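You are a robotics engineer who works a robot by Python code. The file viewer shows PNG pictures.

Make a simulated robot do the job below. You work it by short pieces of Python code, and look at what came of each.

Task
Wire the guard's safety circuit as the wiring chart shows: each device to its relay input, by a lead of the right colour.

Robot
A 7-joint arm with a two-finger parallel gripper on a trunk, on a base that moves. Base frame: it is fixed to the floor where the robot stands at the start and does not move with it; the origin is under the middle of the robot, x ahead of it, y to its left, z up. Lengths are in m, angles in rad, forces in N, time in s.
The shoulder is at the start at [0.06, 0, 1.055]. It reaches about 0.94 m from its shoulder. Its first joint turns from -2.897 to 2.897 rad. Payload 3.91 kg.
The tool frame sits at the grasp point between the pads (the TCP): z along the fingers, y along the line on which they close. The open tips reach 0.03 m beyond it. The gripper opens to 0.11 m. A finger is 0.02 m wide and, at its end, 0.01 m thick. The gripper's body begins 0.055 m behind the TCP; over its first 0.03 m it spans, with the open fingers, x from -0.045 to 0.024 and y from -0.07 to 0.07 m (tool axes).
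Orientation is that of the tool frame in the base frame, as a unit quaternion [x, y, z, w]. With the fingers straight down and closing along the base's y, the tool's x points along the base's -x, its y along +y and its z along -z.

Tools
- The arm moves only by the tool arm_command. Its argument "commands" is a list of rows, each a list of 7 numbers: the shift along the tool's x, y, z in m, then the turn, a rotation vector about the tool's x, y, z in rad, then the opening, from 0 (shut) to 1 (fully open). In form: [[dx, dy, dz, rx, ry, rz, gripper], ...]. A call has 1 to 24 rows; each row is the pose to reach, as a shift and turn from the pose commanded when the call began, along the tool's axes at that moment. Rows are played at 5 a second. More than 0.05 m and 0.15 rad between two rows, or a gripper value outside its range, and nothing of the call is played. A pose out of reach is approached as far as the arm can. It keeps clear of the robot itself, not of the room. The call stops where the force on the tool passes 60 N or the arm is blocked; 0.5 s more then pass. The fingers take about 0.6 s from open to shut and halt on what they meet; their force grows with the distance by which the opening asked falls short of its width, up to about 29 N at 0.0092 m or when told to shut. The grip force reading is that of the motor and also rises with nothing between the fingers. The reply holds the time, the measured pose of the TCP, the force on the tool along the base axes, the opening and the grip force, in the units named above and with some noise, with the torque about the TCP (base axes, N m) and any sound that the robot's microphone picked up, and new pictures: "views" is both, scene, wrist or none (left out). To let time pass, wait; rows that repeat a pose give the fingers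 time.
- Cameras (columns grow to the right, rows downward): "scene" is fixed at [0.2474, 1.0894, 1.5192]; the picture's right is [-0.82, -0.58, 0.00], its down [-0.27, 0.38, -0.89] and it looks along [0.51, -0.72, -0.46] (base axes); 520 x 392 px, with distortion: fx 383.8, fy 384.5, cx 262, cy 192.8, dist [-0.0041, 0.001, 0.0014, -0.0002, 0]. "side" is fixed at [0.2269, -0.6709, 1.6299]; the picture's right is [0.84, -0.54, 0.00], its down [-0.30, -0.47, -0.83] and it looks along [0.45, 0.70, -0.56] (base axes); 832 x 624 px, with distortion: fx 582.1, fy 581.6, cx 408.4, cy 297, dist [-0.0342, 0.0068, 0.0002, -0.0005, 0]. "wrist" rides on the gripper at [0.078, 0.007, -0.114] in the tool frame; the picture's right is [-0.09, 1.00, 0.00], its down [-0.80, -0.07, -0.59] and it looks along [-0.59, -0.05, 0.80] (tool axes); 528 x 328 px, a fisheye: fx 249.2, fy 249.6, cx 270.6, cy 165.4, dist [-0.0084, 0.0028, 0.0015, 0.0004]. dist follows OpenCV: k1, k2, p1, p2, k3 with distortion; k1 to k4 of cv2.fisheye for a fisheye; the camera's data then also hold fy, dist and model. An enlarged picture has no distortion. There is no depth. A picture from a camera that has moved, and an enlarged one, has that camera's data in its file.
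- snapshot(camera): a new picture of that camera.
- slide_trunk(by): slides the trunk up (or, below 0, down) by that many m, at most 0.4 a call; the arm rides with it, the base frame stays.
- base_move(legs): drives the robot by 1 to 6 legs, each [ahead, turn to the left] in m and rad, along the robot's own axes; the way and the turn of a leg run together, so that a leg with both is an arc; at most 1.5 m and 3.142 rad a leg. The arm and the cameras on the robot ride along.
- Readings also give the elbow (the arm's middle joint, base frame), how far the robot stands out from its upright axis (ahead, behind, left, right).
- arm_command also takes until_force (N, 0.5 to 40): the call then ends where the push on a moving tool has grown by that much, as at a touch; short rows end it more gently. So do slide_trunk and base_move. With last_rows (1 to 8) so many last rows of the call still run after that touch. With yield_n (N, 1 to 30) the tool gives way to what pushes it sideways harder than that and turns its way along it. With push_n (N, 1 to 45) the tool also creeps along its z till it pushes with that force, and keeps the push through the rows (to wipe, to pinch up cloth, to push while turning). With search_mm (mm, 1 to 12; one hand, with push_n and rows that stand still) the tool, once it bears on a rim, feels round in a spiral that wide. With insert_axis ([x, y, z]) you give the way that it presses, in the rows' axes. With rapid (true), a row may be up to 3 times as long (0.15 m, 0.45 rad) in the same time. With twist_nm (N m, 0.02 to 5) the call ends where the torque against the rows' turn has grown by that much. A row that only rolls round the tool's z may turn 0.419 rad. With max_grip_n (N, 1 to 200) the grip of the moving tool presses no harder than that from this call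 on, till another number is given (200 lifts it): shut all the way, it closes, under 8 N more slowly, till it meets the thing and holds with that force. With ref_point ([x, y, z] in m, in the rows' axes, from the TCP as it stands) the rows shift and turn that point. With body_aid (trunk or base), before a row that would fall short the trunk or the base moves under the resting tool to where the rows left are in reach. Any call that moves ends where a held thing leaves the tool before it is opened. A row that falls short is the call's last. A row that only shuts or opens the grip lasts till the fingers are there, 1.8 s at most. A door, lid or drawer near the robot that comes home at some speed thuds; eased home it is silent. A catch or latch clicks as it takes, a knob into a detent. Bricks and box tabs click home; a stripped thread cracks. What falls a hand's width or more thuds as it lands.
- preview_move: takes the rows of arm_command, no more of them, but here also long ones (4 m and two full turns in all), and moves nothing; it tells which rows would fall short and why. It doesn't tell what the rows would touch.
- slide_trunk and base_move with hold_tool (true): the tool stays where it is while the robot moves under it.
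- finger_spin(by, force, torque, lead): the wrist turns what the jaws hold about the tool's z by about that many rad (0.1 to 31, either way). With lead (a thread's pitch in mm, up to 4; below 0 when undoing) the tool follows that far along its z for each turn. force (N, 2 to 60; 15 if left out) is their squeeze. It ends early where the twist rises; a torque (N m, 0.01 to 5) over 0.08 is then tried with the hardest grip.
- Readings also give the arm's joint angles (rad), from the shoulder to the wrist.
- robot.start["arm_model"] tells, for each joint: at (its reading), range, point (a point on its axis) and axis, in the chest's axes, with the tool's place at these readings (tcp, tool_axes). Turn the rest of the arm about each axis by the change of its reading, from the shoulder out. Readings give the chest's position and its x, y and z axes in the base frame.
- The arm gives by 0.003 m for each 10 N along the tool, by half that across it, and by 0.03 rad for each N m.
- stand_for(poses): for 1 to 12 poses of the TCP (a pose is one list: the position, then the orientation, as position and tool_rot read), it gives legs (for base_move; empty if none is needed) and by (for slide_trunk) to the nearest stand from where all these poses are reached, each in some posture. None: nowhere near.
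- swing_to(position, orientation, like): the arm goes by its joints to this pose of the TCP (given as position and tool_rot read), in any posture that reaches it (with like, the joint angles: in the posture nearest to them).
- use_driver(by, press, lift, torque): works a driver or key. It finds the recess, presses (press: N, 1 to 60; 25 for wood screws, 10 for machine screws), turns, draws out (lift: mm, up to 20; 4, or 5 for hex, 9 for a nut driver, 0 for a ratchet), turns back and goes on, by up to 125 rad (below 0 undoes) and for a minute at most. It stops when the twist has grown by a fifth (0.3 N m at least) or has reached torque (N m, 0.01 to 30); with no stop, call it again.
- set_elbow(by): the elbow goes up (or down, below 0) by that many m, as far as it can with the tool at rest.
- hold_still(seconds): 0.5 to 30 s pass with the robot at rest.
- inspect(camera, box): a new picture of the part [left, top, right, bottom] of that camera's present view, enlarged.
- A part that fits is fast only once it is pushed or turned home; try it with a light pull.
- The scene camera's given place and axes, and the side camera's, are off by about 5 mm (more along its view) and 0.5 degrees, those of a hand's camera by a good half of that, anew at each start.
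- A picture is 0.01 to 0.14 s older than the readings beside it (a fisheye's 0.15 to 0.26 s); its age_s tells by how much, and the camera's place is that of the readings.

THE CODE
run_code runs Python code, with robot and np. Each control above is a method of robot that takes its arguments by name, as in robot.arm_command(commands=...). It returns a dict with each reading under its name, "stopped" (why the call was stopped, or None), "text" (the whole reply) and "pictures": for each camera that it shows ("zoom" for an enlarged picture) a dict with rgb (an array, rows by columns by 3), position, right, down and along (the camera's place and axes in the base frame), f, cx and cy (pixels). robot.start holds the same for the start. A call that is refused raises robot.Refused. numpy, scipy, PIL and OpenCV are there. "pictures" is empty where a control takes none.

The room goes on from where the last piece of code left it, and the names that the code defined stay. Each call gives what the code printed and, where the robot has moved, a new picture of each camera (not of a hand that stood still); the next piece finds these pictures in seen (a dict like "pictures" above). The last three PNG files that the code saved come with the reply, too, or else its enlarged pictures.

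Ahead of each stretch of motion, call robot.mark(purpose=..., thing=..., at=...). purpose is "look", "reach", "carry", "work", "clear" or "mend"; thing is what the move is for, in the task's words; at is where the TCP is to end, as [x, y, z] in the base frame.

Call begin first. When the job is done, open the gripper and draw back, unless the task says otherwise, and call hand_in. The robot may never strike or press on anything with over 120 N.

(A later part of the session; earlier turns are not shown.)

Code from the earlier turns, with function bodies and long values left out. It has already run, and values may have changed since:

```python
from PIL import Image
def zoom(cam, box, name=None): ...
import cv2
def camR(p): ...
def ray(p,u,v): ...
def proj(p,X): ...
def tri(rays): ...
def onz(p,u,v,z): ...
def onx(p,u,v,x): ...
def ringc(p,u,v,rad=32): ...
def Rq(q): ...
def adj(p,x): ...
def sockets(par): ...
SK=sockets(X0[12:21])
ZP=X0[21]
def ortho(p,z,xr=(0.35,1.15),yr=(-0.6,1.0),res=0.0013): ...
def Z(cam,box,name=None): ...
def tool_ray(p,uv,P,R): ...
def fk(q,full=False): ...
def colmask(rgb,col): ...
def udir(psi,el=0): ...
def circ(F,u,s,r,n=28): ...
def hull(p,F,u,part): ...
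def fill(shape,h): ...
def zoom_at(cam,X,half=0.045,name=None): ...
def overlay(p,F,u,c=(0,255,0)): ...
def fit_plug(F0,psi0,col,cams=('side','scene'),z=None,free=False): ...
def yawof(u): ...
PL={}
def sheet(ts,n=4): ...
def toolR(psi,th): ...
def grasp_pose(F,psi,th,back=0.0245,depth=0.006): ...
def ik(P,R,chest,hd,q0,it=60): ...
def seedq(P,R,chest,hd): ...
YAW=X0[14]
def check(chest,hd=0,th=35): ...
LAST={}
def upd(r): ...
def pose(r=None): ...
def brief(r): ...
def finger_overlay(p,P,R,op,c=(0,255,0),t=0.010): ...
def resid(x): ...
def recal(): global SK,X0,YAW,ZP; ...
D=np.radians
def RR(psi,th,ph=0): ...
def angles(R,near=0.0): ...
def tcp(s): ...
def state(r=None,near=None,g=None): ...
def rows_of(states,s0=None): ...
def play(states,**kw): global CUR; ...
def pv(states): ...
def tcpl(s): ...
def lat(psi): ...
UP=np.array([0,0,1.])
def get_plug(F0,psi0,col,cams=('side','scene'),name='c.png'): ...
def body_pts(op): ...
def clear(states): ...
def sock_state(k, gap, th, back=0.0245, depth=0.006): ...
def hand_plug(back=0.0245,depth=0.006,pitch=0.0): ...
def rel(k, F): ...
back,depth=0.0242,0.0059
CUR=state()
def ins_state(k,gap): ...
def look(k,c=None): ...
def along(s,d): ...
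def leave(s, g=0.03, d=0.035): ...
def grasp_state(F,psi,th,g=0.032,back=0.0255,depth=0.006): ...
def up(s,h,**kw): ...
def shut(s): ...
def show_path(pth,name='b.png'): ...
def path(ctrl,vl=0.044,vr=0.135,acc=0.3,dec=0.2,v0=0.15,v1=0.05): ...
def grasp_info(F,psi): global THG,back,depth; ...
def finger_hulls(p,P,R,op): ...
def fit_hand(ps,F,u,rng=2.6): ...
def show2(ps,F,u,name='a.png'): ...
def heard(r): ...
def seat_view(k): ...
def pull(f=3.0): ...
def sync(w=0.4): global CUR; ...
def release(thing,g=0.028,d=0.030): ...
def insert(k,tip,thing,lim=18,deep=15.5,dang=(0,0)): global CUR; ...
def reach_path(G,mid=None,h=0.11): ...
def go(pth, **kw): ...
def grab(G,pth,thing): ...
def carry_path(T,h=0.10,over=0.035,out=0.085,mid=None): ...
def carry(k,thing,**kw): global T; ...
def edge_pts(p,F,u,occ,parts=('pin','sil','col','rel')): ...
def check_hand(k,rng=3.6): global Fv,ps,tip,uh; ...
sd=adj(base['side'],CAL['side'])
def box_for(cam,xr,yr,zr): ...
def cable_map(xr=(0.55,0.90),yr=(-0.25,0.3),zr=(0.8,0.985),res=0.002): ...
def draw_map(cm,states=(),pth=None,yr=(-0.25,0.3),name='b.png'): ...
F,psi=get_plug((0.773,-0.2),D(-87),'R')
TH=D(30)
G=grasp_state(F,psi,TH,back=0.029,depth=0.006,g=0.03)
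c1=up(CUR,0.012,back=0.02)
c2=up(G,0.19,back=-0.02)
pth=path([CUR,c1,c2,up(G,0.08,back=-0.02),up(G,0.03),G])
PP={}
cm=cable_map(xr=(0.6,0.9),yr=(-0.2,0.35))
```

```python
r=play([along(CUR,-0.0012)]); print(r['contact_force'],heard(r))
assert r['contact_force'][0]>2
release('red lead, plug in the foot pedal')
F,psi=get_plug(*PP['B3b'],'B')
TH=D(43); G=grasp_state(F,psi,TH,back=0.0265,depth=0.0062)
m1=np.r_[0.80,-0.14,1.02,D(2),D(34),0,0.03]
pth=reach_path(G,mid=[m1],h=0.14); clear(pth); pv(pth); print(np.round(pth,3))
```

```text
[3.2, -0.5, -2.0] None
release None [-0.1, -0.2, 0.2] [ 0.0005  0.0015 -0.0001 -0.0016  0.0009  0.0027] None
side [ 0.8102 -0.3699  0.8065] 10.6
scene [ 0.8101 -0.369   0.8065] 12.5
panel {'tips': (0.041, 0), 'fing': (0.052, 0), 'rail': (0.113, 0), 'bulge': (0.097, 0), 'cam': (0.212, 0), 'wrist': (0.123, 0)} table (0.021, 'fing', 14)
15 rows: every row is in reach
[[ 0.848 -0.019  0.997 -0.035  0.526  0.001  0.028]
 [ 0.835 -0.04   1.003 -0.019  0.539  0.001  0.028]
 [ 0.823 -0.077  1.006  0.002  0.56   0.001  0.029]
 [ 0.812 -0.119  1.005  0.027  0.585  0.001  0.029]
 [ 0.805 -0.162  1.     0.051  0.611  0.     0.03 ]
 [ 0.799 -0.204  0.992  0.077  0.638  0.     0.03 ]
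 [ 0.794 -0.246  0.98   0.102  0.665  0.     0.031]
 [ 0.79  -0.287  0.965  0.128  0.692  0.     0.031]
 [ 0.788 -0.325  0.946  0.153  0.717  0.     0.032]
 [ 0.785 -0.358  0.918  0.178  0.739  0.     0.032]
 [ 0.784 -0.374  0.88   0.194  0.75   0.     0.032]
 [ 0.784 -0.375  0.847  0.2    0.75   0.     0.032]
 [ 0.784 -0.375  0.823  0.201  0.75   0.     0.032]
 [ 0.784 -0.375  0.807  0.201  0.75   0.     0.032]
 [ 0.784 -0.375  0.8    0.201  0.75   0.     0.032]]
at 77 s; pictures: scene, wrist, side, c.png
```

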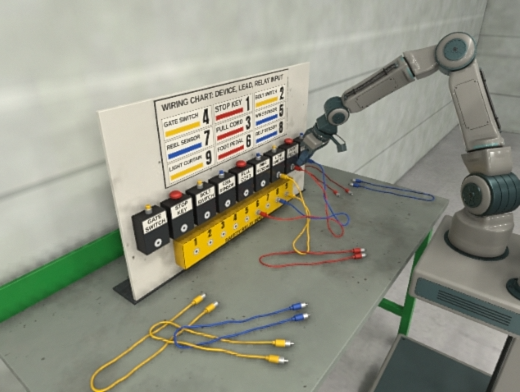

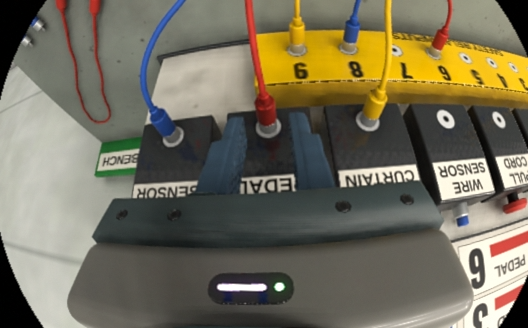

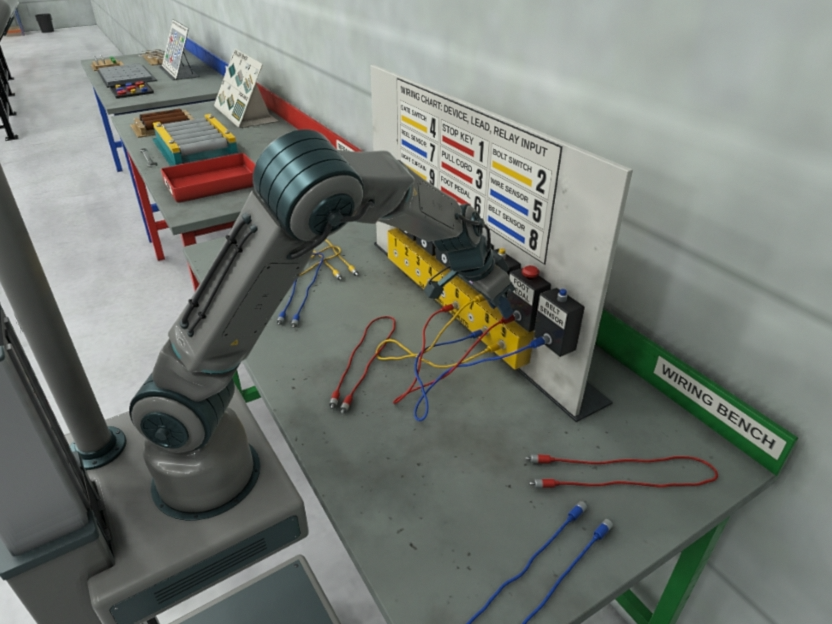

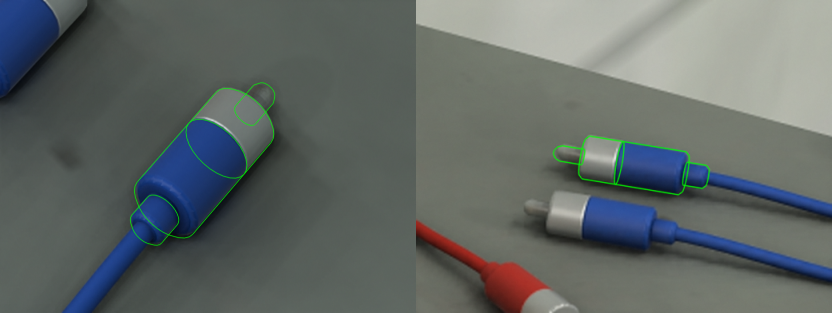

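```python
G[3]=D(10.8); G=grasp_state(F,G[3],TH,back=0.0265,depth=0.0062); pth=reach_path(G,mid=[m1],h=0.14)
if grab(G,pth,'blue lead, first plug (for relay input 7)'):
    print(LAST['elbow'])
    m1=np.r_[0.75,-0.17,0.985,D(6),TH,0,0]; m2=np.r_[0.76,0.11,0.985,D(0),TH,0,0]
    T=sock_state('R7',0.007,TH,back,depth+0.0008)
    pth=path([CUR,up(CUR,0.025),up(CUR,0.12),m1,m2,up(T,0.075,back=0.04,left=0.008),up(T,0.008,back=0.02),T],dec=0.2); clear(pth); pv(pth); print(np.round(pth,3))
    robot.mark(purpose='carry',thing='blue lead, first plug to relay input 7',at=tcpl(T))
    r=go(pth); brief(r); print(sync()); check_hand('R7')
```

```text
{'stopped': None, 'time_s': 80.8, 'position': [0.7721, -0.378, 0.8297], 'contact_force': [-1.1, -0.2, 0.5], 'ft_torque': [0.01, 0.01, 0.01], 'opening': 0.0132, 'grasp_force': 28.9, 'joint angles': [1.573, 1.316, 1.107, 1.703, -1.018, 0.363, -0.442]}
joints allow a turn about the tool's z of: [5.236, -2.793]
[ 0.0009 -0.0012  0.0007 -0.0021  0.0002 -0.0024  0.    ]
back 0.0258 depth 0.0055 lateral 0.0014 tilt 43.0
[0.3177, -0.3737, 1.1352]
panel {'rail': (0.076, 20), 'tips': (0.028, 20), 'fing': (0.046, 20), 'bulge': (0.063, 20), 'wrist': (0.098, 20), 'cam': (0.172, 20)} table (0.033, 'fing', 0)
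21 rows: every row is in reach
[[ 0.784 -0.375  0.813  0.188  0.751 -0.001  0.   ]
 [ 0.784 -0.373  0.837  0.187  0.751 -0.001  0.   ]
 [ 0.783 -0.364  0.872  0.183  0.751 -0.001  0.   ]
 [ 0.779 -0.341  0.907  0.174  0.751 -0.001  0.   ]
 [ 0.773 -0.308  0.931  0.161  0.751 -0.     0.   ]
 [ 0.768 -0.27   0.948  0.146  0.751 -0.     0.   ]
 [ 0.763 -0.231  0.96   0.13   0.751 -0.     0.   ]
 [ 0.759 -0.19   0.969  0.114  0.751 -0.     0.   ]
 [ 0.757 -0.149  0.975  0.098  0.751 -0.     0.   ]
 [ 0.756 -0.107  0.979  0.082  0.75  -0.     0.   ]
 [ 0.756 -0.066  0.982  0.066  0.75  -0.     0.   ]
 [ 0.758 -0.024  0.983  0.049  0.75  -0.     0.   ]
 [ 0.761  0.018  0.982  0.033  0.75  -0.     0.   ]
 [ 0.768  0.059  0.979  0.015  0.75  -0.     0.   ]
 [ 0.78   0.098  0.972 -0.004  0.75   0.     0.   ]
 [ 0.804  0.126  0.955 -0.024  0.75   0.     0.   ]
 [ 0.828  0.134  0.926 -0.035  0.75   0.     0.   ]
 [ 0.843  0.134  0.9   -0.038  0.75   0.     0.   ]
 [ 0.854  0.132  0.881 -0.039  0.75   0.     0.   ]
 [ 0.864  0.131  0.871 -0.04   0.75   0.     0.   ]
 [ 0.87   0.131  0.868 -0.04   0.75   0.     0.   ]]
{'stopped': None, 'time_s': 85.5, 'position': [0.8548, 0.131, 0.8948], 'contact_force': [-0.5, 0.4, -0.7], 'ft_torque': [0.0, 0.01, 0.0], 'opening': 0.0132, 'grasp_force': 29.0, 'joint angles': [-0.134, 0.648, 0.213, 2.032, 0.887, -0.422, -0.681]}
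joints allow a turn about the tool's z of: [5.061, -5.411]
[-0.0018 -0.0005 -0.0019  0.0073  0.0031 -0.0001  0.    ]
side shift mm [ 0.13 -1.49] score 0.73
scene shift mm [-1.23 -0.61] score 0.63
miss mm [np.float64(0.04), np.float64(0.04)]
tip [-7.96  0.67 -1.18] model [-8.76 -0.29 -2.08] yaw err 0.42
at 86 s; pictures: scene, wrist, side, a.png, b.png
```

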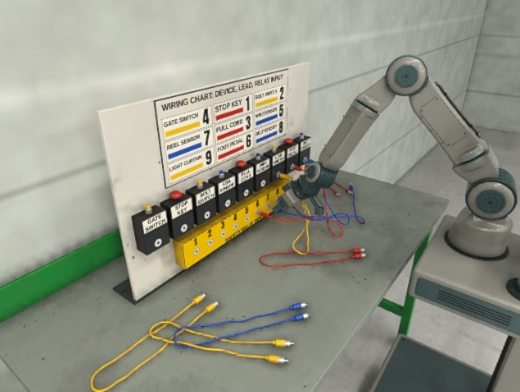

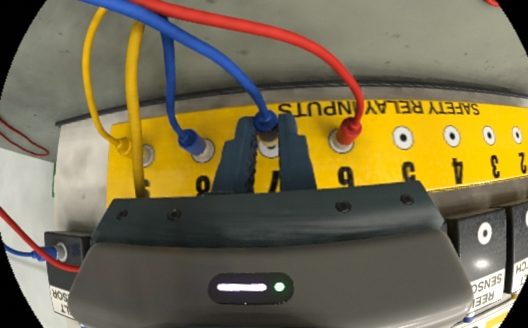

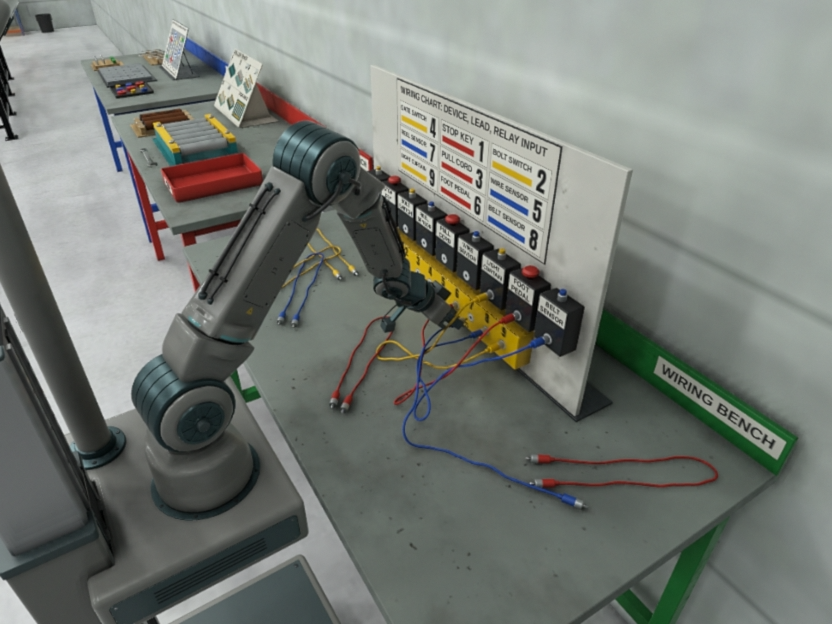

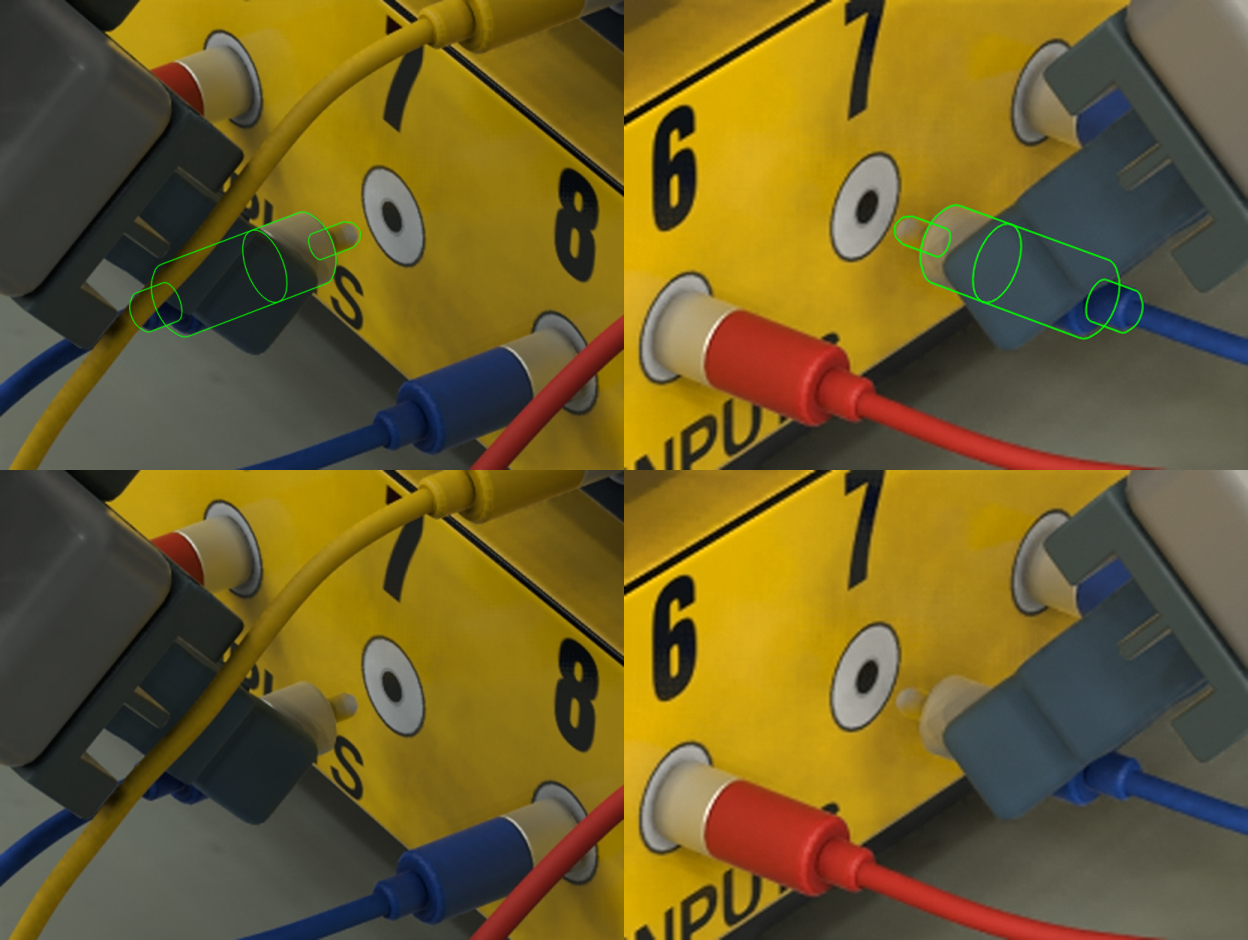

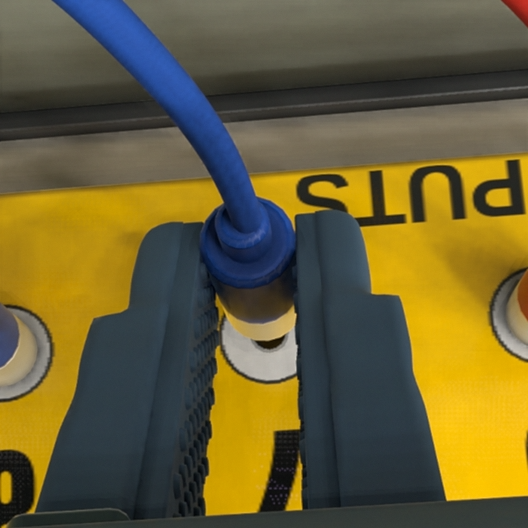

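```python
ok=insert('R7',tip,'blue lead, press plug home in relay input 7 and try it')
Z('side',[490,430,640,540],'b.png');
PP['R3a']=get_plug(*PP['R3a'],'R',cams=('side',),name=None)
PP['R3b']=get_plug(*PP['R3b'],'R',cams=('side',),name=None)
a=onz(sd,582,505,ZP); b=onz(sd,560,497,ZP); print(a,b)
PP['B3a']=get_plug(a,np.arctan2(*(a-b)[[1,0]]),'B',cams=('side',))
```

```text
push: None | heard snap | force [-11.    0.   -0.6] | tip [11.4  1.4  1. ] | q [-0.162, 0.665, 0.161, 1.965, 0.953, -0.36, -0.747]
pull: force [0.7, 1.4, -2.5] moved mm 0.06 None
NOT CONFIRMED
side [ 0.7955 -0.2009  0.8065] 143.2
side [ 0.7631 -0.2459  0.8065] 147.7
[ 0.7992 -0.3221  0.8065] [ 0.7801 -0.2904  0.8065]
side [ 0.8    -0.3228  0.8065] -60.4
at 88 s; pictures: scene, wrist, side, a.png, b.png, c.png
```

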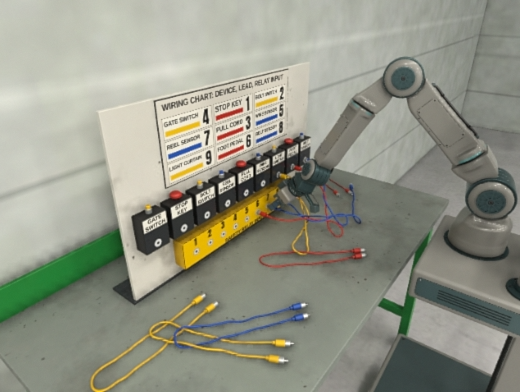

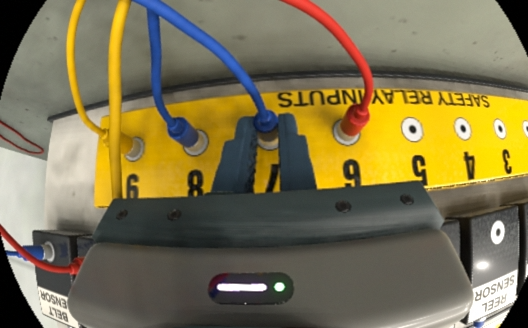

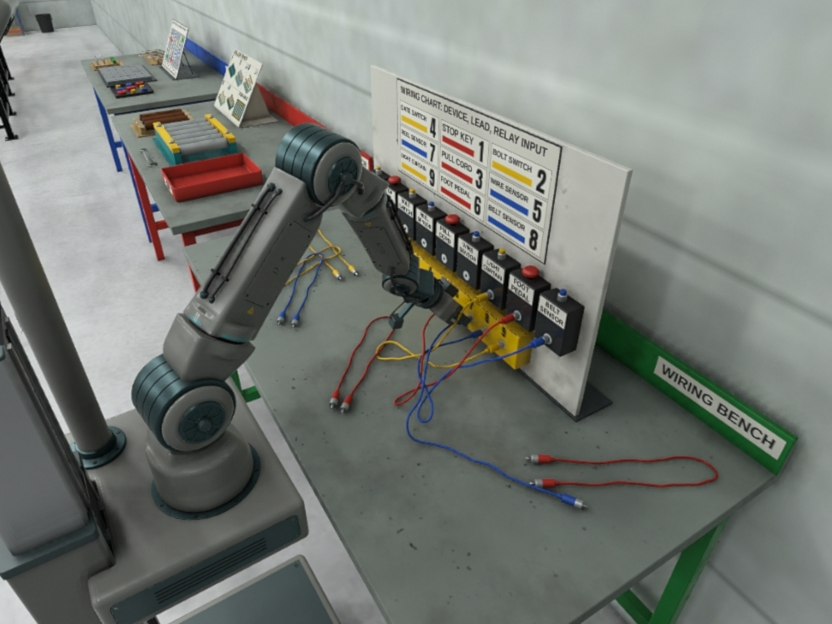

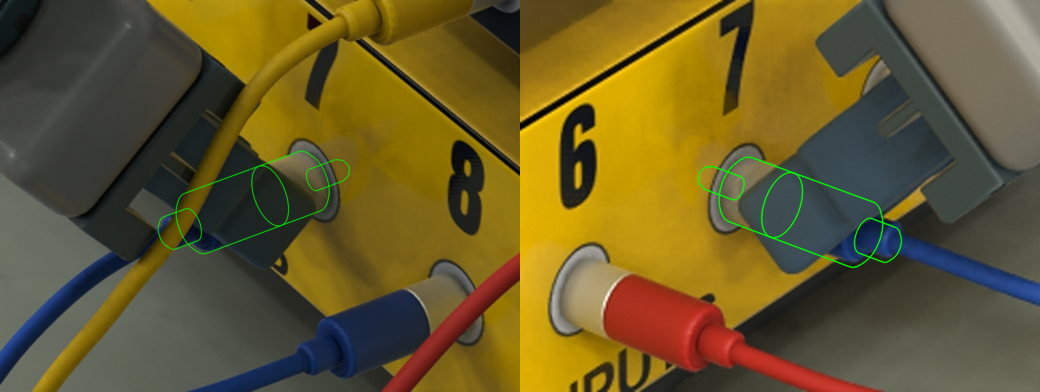

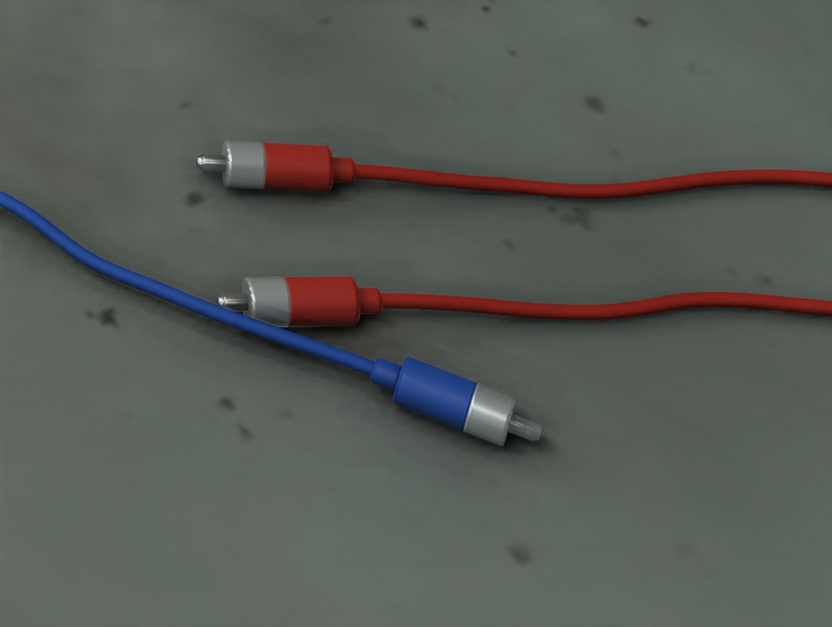

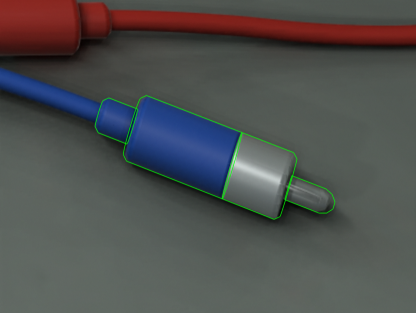

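```python
def pull(f=3.0):
    m1=state(); push=-np.array(LAST['contact_force'])@udir(YAW); bk=(push+f)/2.1*1e-3
    r=play([along(CUR,-bk*0.55),along(CUR,-bk)])
    if r['contact_force'][0]<1.8 and (state()[:3]-m1[:3])@udir(YAW)>-0.0006: r=play([along(CUR,-0.0013)])
    m2=state(); mv=(m2[:3]-m1[:3])@udir(YAW)*1000
    print('pull: force',r['contact_force'],'moved mm',round(mv,2),heard(r))
    return r['contact_force'][0]>1.5 and mv>-1
r=play([along(CUR,-0.0013)]); print(r['contact_force'],heard(r))
assert r['contact_force'][0]>2
release('blue lead, plug in relay input 7')
F,psi=PP['R3a']
TH=D(31); G=grasp_state(F,psi,TH,back=0.0265,depth=0.0062,g=0.03)
c1=up(CUR,0.035,back=0.03)
m1=np.r_[0.76,0.09,1.0,D(15),D(34),0,0.03]; m2=np.r_[0.76,-0.12,1.01,D(85),D(28),0,0.03]
c2=up(G,0.13,back=-0.01); c2[3]-=D(10)
pth=path([CUR,c1,m1,m2,c2,up(G,0.05),up(G,0.025),G]); clear(pth); print(len(pth)); print(np.round(pth,3))
def pv(states):
    st_=states
    if len(st_)>24: st_=st_[np.round(np.linspace(0,len(st_)-1,24)).astype(int)]
    t=robot.preview_move(commands=rows_of(st_))['text']; print(len(states),'rows:',t); return 'every row is in reach' in t
pv(pth); print(LAST['joint angles'])
```

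```text
[1.9, 0.5, -2.1] None
Traceback (most recent call last):
  File "code45", line 10, in <module>
    assert r['contact_force'][0]>2
           ^^^^^^^^^^^^^^^^^^^^^^^
AssertionError
at 88 s; pictures: scene, wrist, side
```

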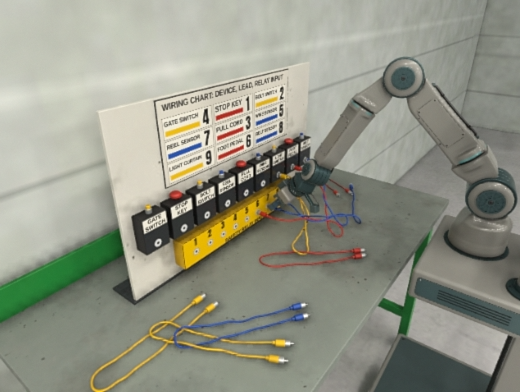

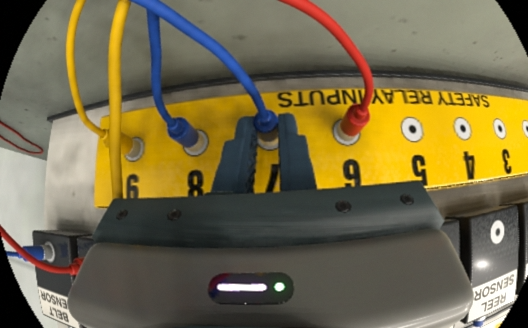

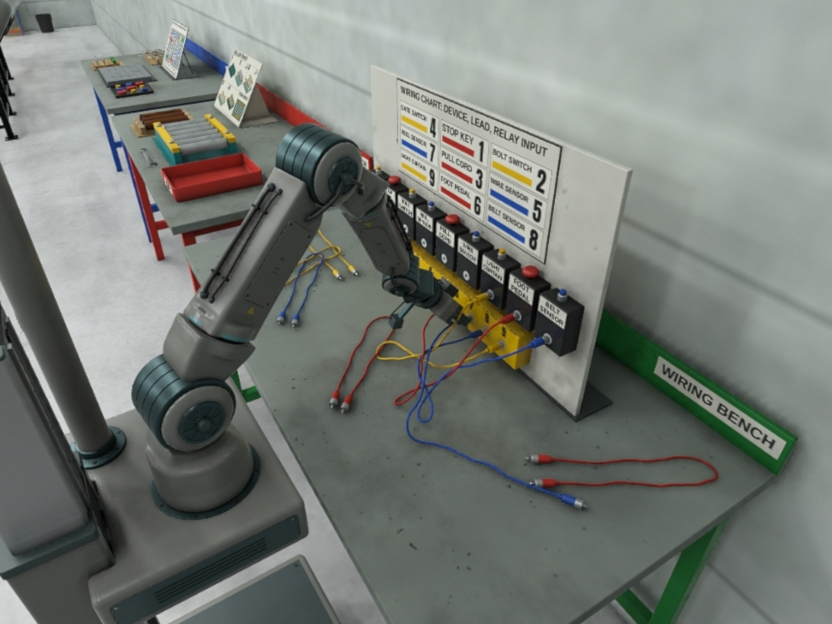

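```python
release('blue lead, plug in relay input 7'); seat_view('R7')
F,psi=PP['R3a']
TH=D(31); G=grasp_state(F,psi,TH,back=0.0265,depth=0.0062,g=0.03)
c1=up(CUR,0.035,back=0.03)
m1=np.r_[0.76,0.09,1.0,D(15),D(34),0,0.03]; m2=np.r_[0.76,-0.12,1.01,D(85),D(28),0,0.03]
c2=up(G,0.13,back=-0.01); c2[3]-=D(10)
pth=path([CUR,c1,m1,m2,c2,up(G,0.05),up(G,0.025),G]); clear(pth); print(len(pth)); print(np.round(pth,3))
def pv(states):
    st_=states
    if len(st_)>24: st_=st_[np.round(np.linspace(0,len(st_)-1,24)).astype(int)]
    t=robot.preview_move(commands=rows_of(st_))['text']; print(len(states),'rows:',t); return 'every row is in reach' in t
pv(pth); print(LAST['joint angles'])
```

```text
release None [-1.4, -0.5, -0.6] [-0.0018 -0.0006  0.0006  0.0025  0.0018  0.0007] None
panel {'tips': (0.043, 0), 'fing': (0.06, 0), 'rail': (0.079, 24), 'bulge': (0.077, 0), 'cam': (0.186, 0), 'wrist': (0.111, 15)} table (0.025, 'fing', 24)
25
[[ 0.855  0.13   0.9   -0.032  0.751  0.     0.028]
 [ 0.838  0.126  0.919 -0.003  0.737  0.     0.028]
 [ 0.814  0.113  0.945  0.086  0.701  0.     0.029]
 [ 0.795  0.094  0.966  0.212  0.66   0.     0.029]
 [ 0.782  0.074  0.979  0.34   0.627  0.     0.029]
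 [ 0.774  0.052  0.988  0.47   0.601  0.     0.03 ]
 [ 0.769  0.031  0.994  0.6    0.58   0.     0.03 ]
 [ 0.765  0.009  0.998  0.732  0.563  0.     0.03 ]
 [ 0.763 -0.013  1.001  0.863  0.549  0.     0.03 ]
 [ 0.763 -0.034  1.002  0.995  0.537  0.     0.03 ]
 [ 0.763 -0.055  1.001  1.127  0.528  0.     0.03 ]
 [ 0.765 -0.076  0.999  1.259  0.521  0.     0.03 ]
 [ 0.767 -0.096  0.996  1.391  0.516  0.     0.03 ]
 [ 0.771 -0.115  0.991  1.523  0.513  0.     0.03 ]
 [ 0.775 -0.133  0.984  1.655  0.513  0.     0.03 ]
 [ 0.78  -0.15   0.976  1.788  0.514  0.     0.03 ]
 [ 0.786 -0.165  0.965  1.92   0.518  0.     0.03 ]
 [ 0.793 -0.18   0.952  2.052  0.524  0.     0.03 ]
 [ 0.8   -0.194  0.935  2.184  0.531  0.     0.03 ]
 [ 0.808 -0.206  0.912  2.316  0.537  0.     0.03 ]
 [ 0.814 -0.214  0.877  2.434  0.541  0.     0.03 ]
 [ 0.816 -0.216  0.845  2.486  0.541  0.     0.03 ]
 [ 0.817 -0.217  0.822  2.499  0.541  0.     0.03 ]
 [ 0.817 -0.217  0.807  2.5    0.541  0.     0.03 ]
 [ 0.817 -0.217  0.8    2.5    0.541  0.     0.03 ]]
25 rows: every row is in reach
[-0.169, 0.579, 0.171, 2.051, 0.955, -0.374, -0.73]
at 90 s; pictures: scene, wrist, side, a.png
```

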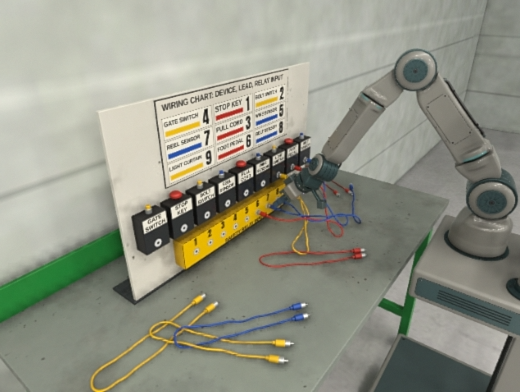

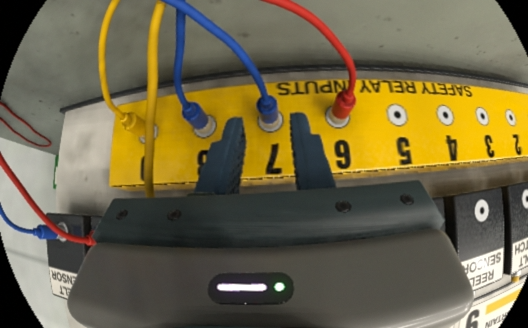

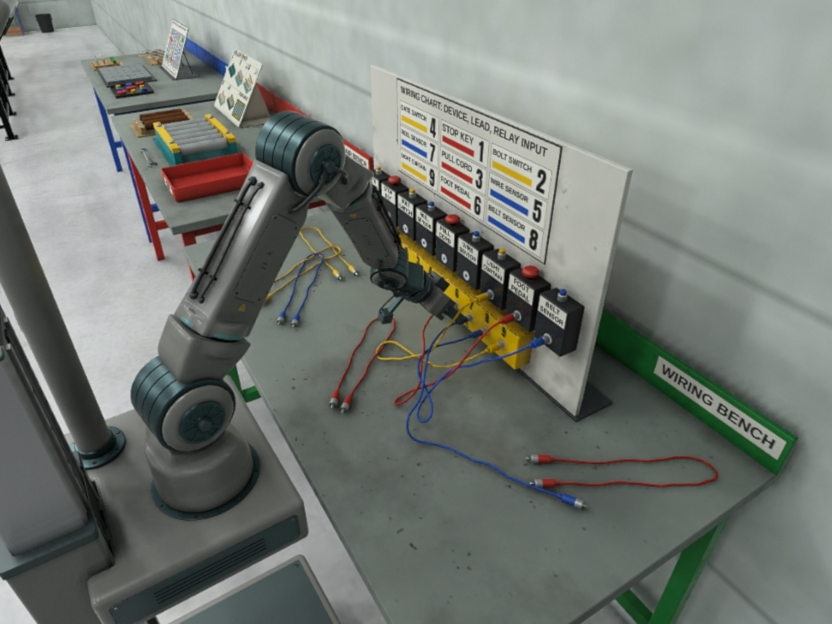

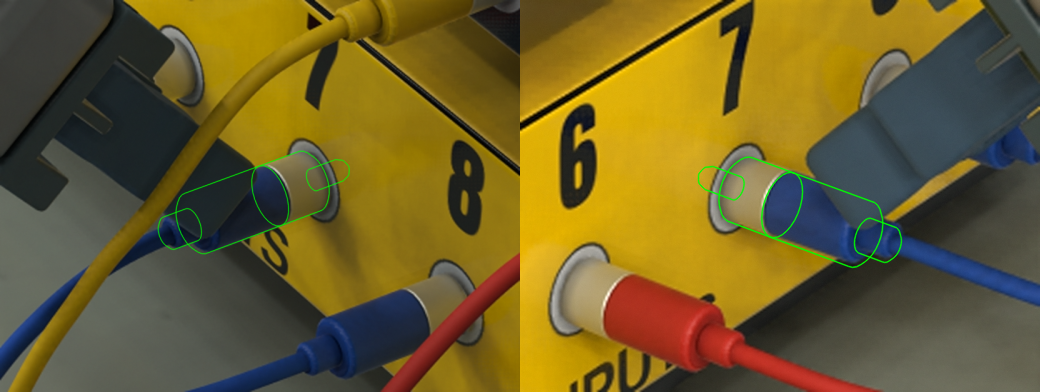

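```python
m1=np.r_[0.755,0.125,1.005,D(18),D(34),0,0.03]
pth=path([CUR,c1,m1,m2,c2,up(G,0.05),up(G,0.025),G],vr=0.146,vl=0.047); print(len(pth)); clear(pth)
assert pv(pth)
robot.mark(purpose='reach',thing='red lead at the right end, first plug (for relay input 3)',at=tcpl(G))
r=go(pth); brief(r); print(state()-G)
zoom('wrist',[180,50,360,200],'b.png'); zoom_at('side',G[:3]+UP*0.01,0.04,'a.png');
```

```text
23
panel {'tips': (0.043, 0), 'fing': (0.061, 0), 'rail': (0.065, 13), 'bulge': (0.078, 0), 'cam': (0.187, 0), 'wrist': (0.112, 12)} table (0.025, 'fing', 22)
23 rows: every row is in reach
{'stopped': None, 'time_s': 94.6, 'position': [0.823, -0.2198, 0.8313], 'contact_force': [-0.7, -0.1, 0.5], 'ft_torque': [0.03, 0.03, 0.0], 'opening': 0.0295, 'grasp_force': 0.1, 'joint angles': [0.457, 1.189, 0.07, 0.953, 0.051, 1.531, -2.927]}
joints allow a turn about the tool's z of: [6.283, -0.349]
[ 0.0007  0.0011  0.0002 -0.0035  0.0023  0.0025  0.    ]
at 95 s; pictures: scene, wrist, side, b.png, a.png
```

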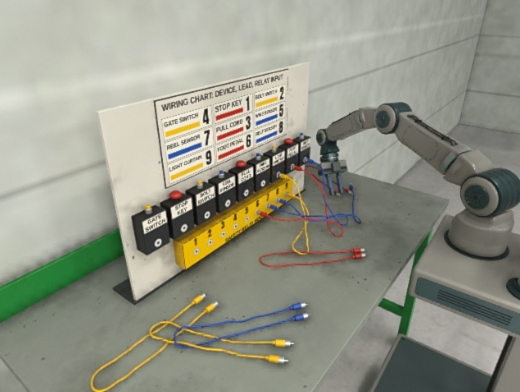

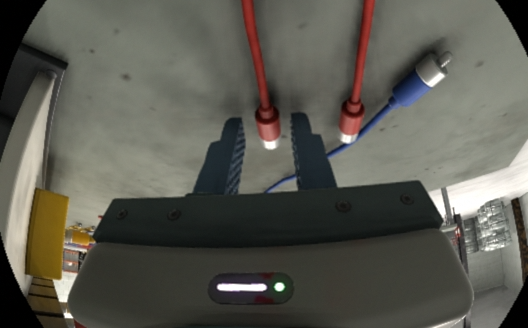

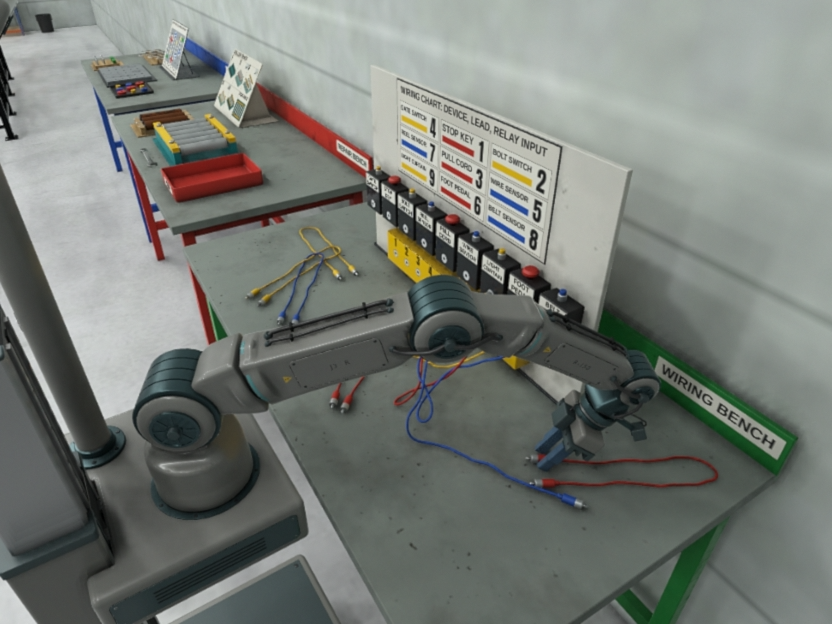

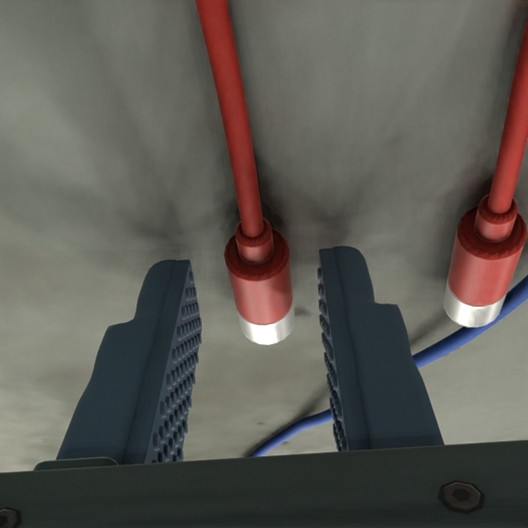

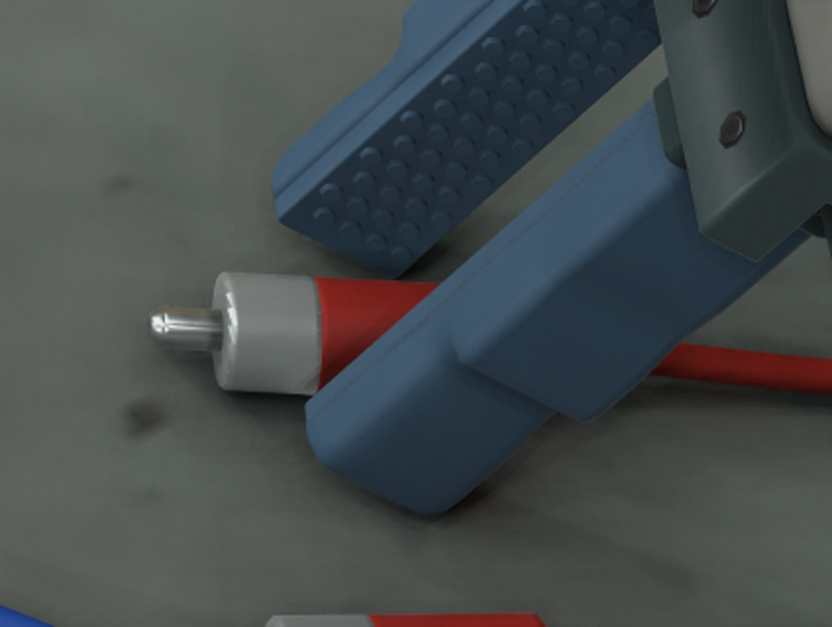

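```python
r=play([shut(CUR)]); brief(r); sync(0.3); grasp_info(F,psi)
assert 0.012<r['opening']<0.0148
T=sock_state('R3',0.007,TH,back,depth+0.0008)
c2=up(CUR,0.11,back=-0.03); c2[3]-=D(14)
m1=np.r_[0.72,-0.08,0.985,D(85),TH,0,0]; m2=np.r_[0.73,0.17,0.975,D(35),TH,0,0]
c3=up(T,0.035,back=0.085); c3[3]+=D(10)
pth=path([CUR,up(CUR,0.025),c2,m1,m2,c3,up(T,0.004,back=0.03),T],vr=0.146,vl=0.047,dec=0.3,acc=0.35); clear(pth); print(np.round(pth,3))
assert pv(pth) and len(pth)<=24
robot.mark(purpose='carry',thing='red lead, first plug to relay input 3',at=tcpl(T))
r=go(pth); brief(r); print(sync()); check_hand('R3')
```

```text
{'stopped': None, 'time_s': 95.1, 'position': [0.8225, -0.2202, 0.8319], 'contact_force': [0.1, -0.8, 1.0], 'ft_torque': [-0.02, -0.01, -0.01], 'opening': 0.0136, 'grasp_force': 28.9, 'joint angles': [0.457, 1.189, 0.07, 0.953, 0.049, 1.531, -2.927]}
mean force: [-0.58, 0.19, 0.04] | joints allow a turn about the tool's z of: [6.283, -0.349]
back 0.0262 depth 0.0054 lateral 0.0007 tilt 31.1
panel {'rail': (0.058, 21), 'tips': (0.026, 21), 'fing': (0.038, 21), 'bulge': (0.041, 21), 'wrist': (0.068, 21), 'cam': (0.157, 21)} table (0.04, 'fing', 0)
[[ 0.816 -0.216  0.815  2.487  0.542  0.001  0.   ]
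 [ 0.809 -0.21   0.845  2.422  0.542  0.001  0.   ]
 [ 0.796 -0.195  0.882  2.287  0.542  0.001  0.   ]
 [ 0.783 -0.178  0.909  2.143  0.542  0.001  0.   ]
 [ 0.769 -0.157  0.929  2.     0.541  0.     0.   ]
 [ 0.757 -0.134  0.945  1.856  0.541  0.     0.   ]
 [ 0.747 -0.109  0.957  1.713  0.541  0.     0.   ]
 [ 0.738 -0.08   0.966  1.569  0.541  0.     0.   ]
 [ 0.732 -0.049  0.972  1.425  0.541  0.     0.   ]
 [ 0.729 -0.014  0.976  1.282  0.541  0.     0.   ]
 [ 0.728  0.023  0.977  1.138  0.541  0.     0.   ]
 [ 0.728  0.063  0.976  0.994  0.541  0.     0.   ]
 [ 0.732  0.105  0.973  0.851  0.541  0.     0.   ]
 [ 0.737  0.15   0.966  0.708  0.541  0.     0.   ]
 [ 0.745  0.194  0.957  0.575  0.541  0.     0.   ]
 [ 0.756  0.236  0.946  0.45   0.541  0.     0.   ]
 [ 0.77   0.277  0.931  0.331  0.541  0.     0.   ]
 [ 0.789  0.315  0.914  0.212  0.541  0.     0.   ]
 [ 0.816  0.344  0.893  0.083  0.541  0.     0.   ]
 [ 0.847  0.355  0.877 -0.008  0.541  0.     0.   ]
 [ 0.869  0.355  0.87  -0.037  0.541  0.     0.   ]
 [ 0.878  0.355  0.868 -0.04   0.541  0.     0.   ]]
22 rows: every row is in reach
{'stopped': None, 'time_s': 100.0, 'position': [0.8704, 0.3536, 0.8995], 'contact_force': [-0.6, -0.6, -0.1], 'ft_torque': [0.0, -0.02, 0.0], 'opening': 0.0136, 'grasp_force': 29.1, 'joint angles': [-1.072, 0.979, -0.714, 1.44, 0.454, 0.475, 0.415]}
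joints allow a turn about the tool's z of: [2.967, -4.538]
[-0.001  -0.0016  0.0005  0.0017 -0.0025 -0.002   0.    ]
side shift mm [-0.2 -0.2] score 0.69
scene shift mm [-1.54  0.97] score 0.56
miss mm [np.float64(0.07), np.float64(0.08)]
tip [-7.25 -0.17 -0.57] model [-7.96 -1.59  0.15] yaw err 0.1
at 100 s; pictures: scene, wrist, side, a.png, b.png
```

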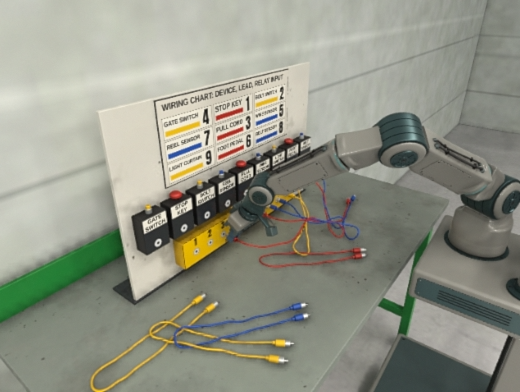

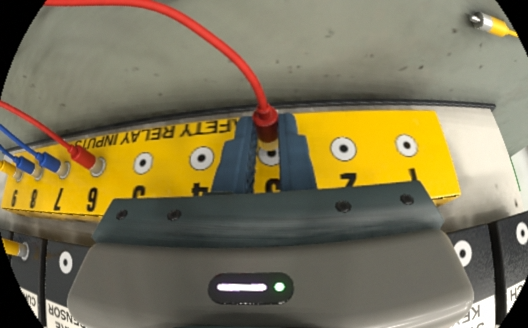

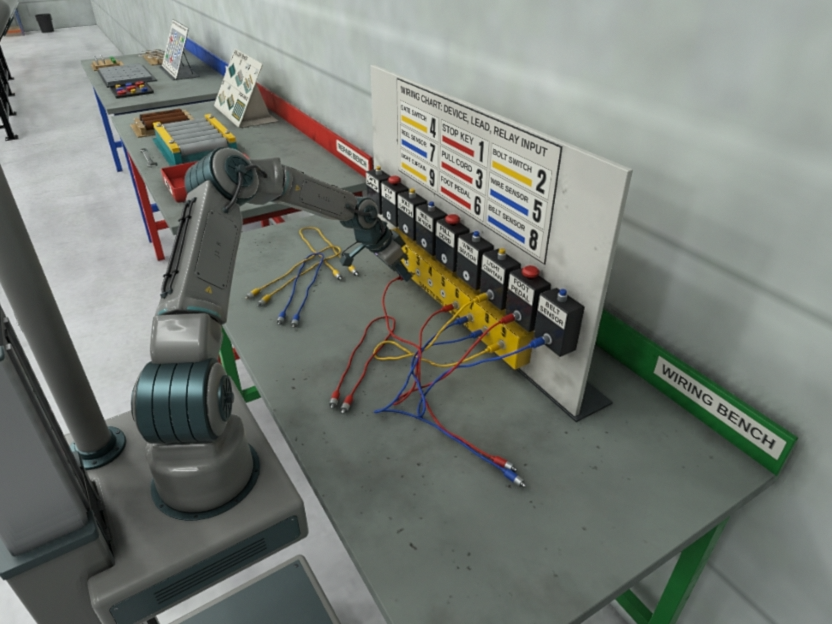

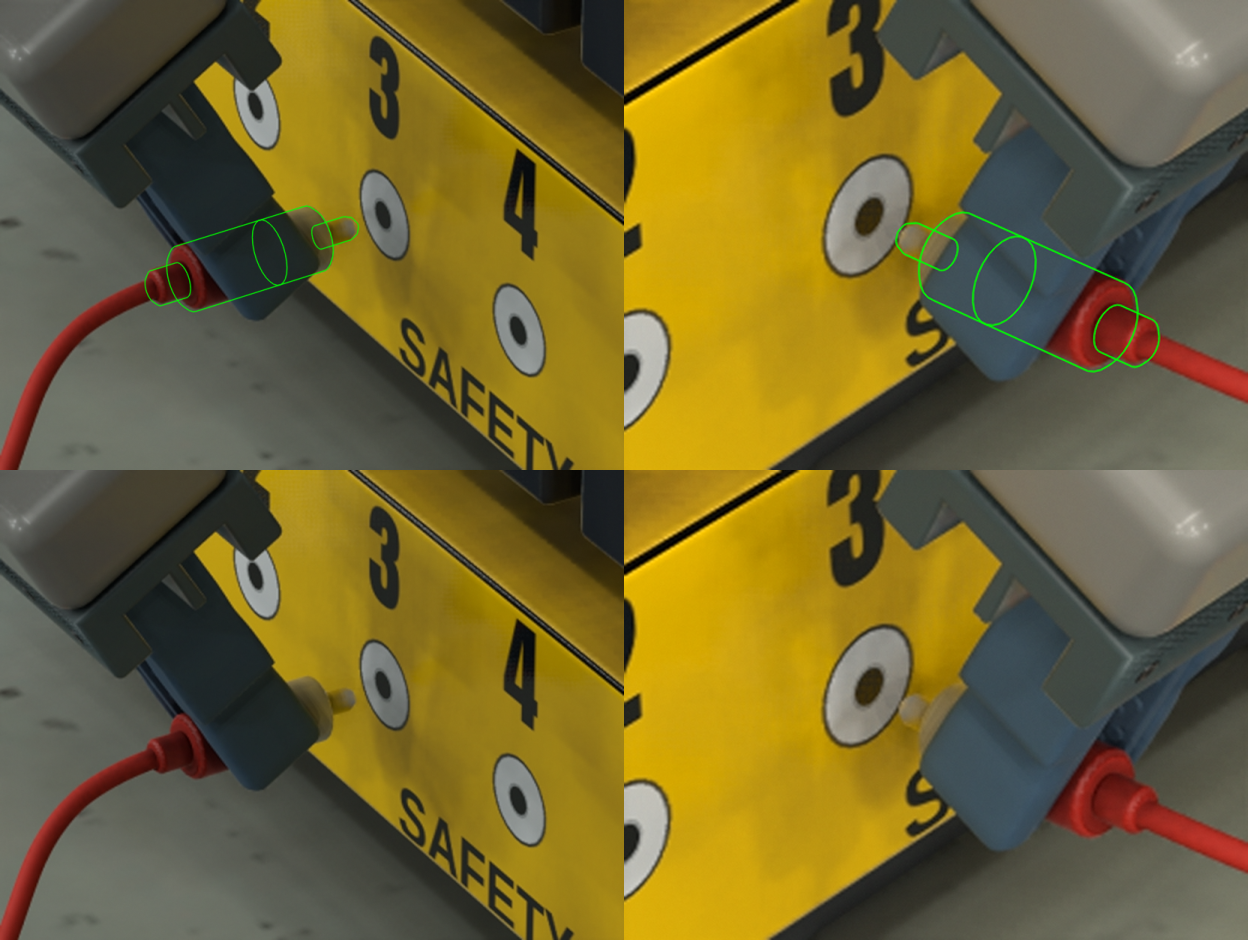

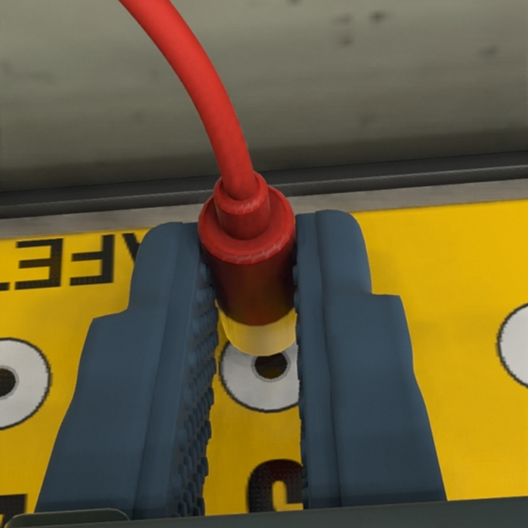

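```python
ok=insert('R3',tip,'red lead, press plug home in relay input 3 and try it')
Z('side',[320,270,580,500],'b.png'); Z('scene',[230,160,400,290],'c.png');
```

```text
push: None | heard snap | force [-10.6  -4.9  -0.6] | tip [11.4  2.1  0.8] | q [-1.03, 1.012, -0.709, 1.354, 0.449, 0.529, 0.419]
pull: force [4.3, -2.8, 0.4] moved mm 0.18 None
OK
at 103 s; pictures: scene, wrist, side, a.png, b.png, c.png
```

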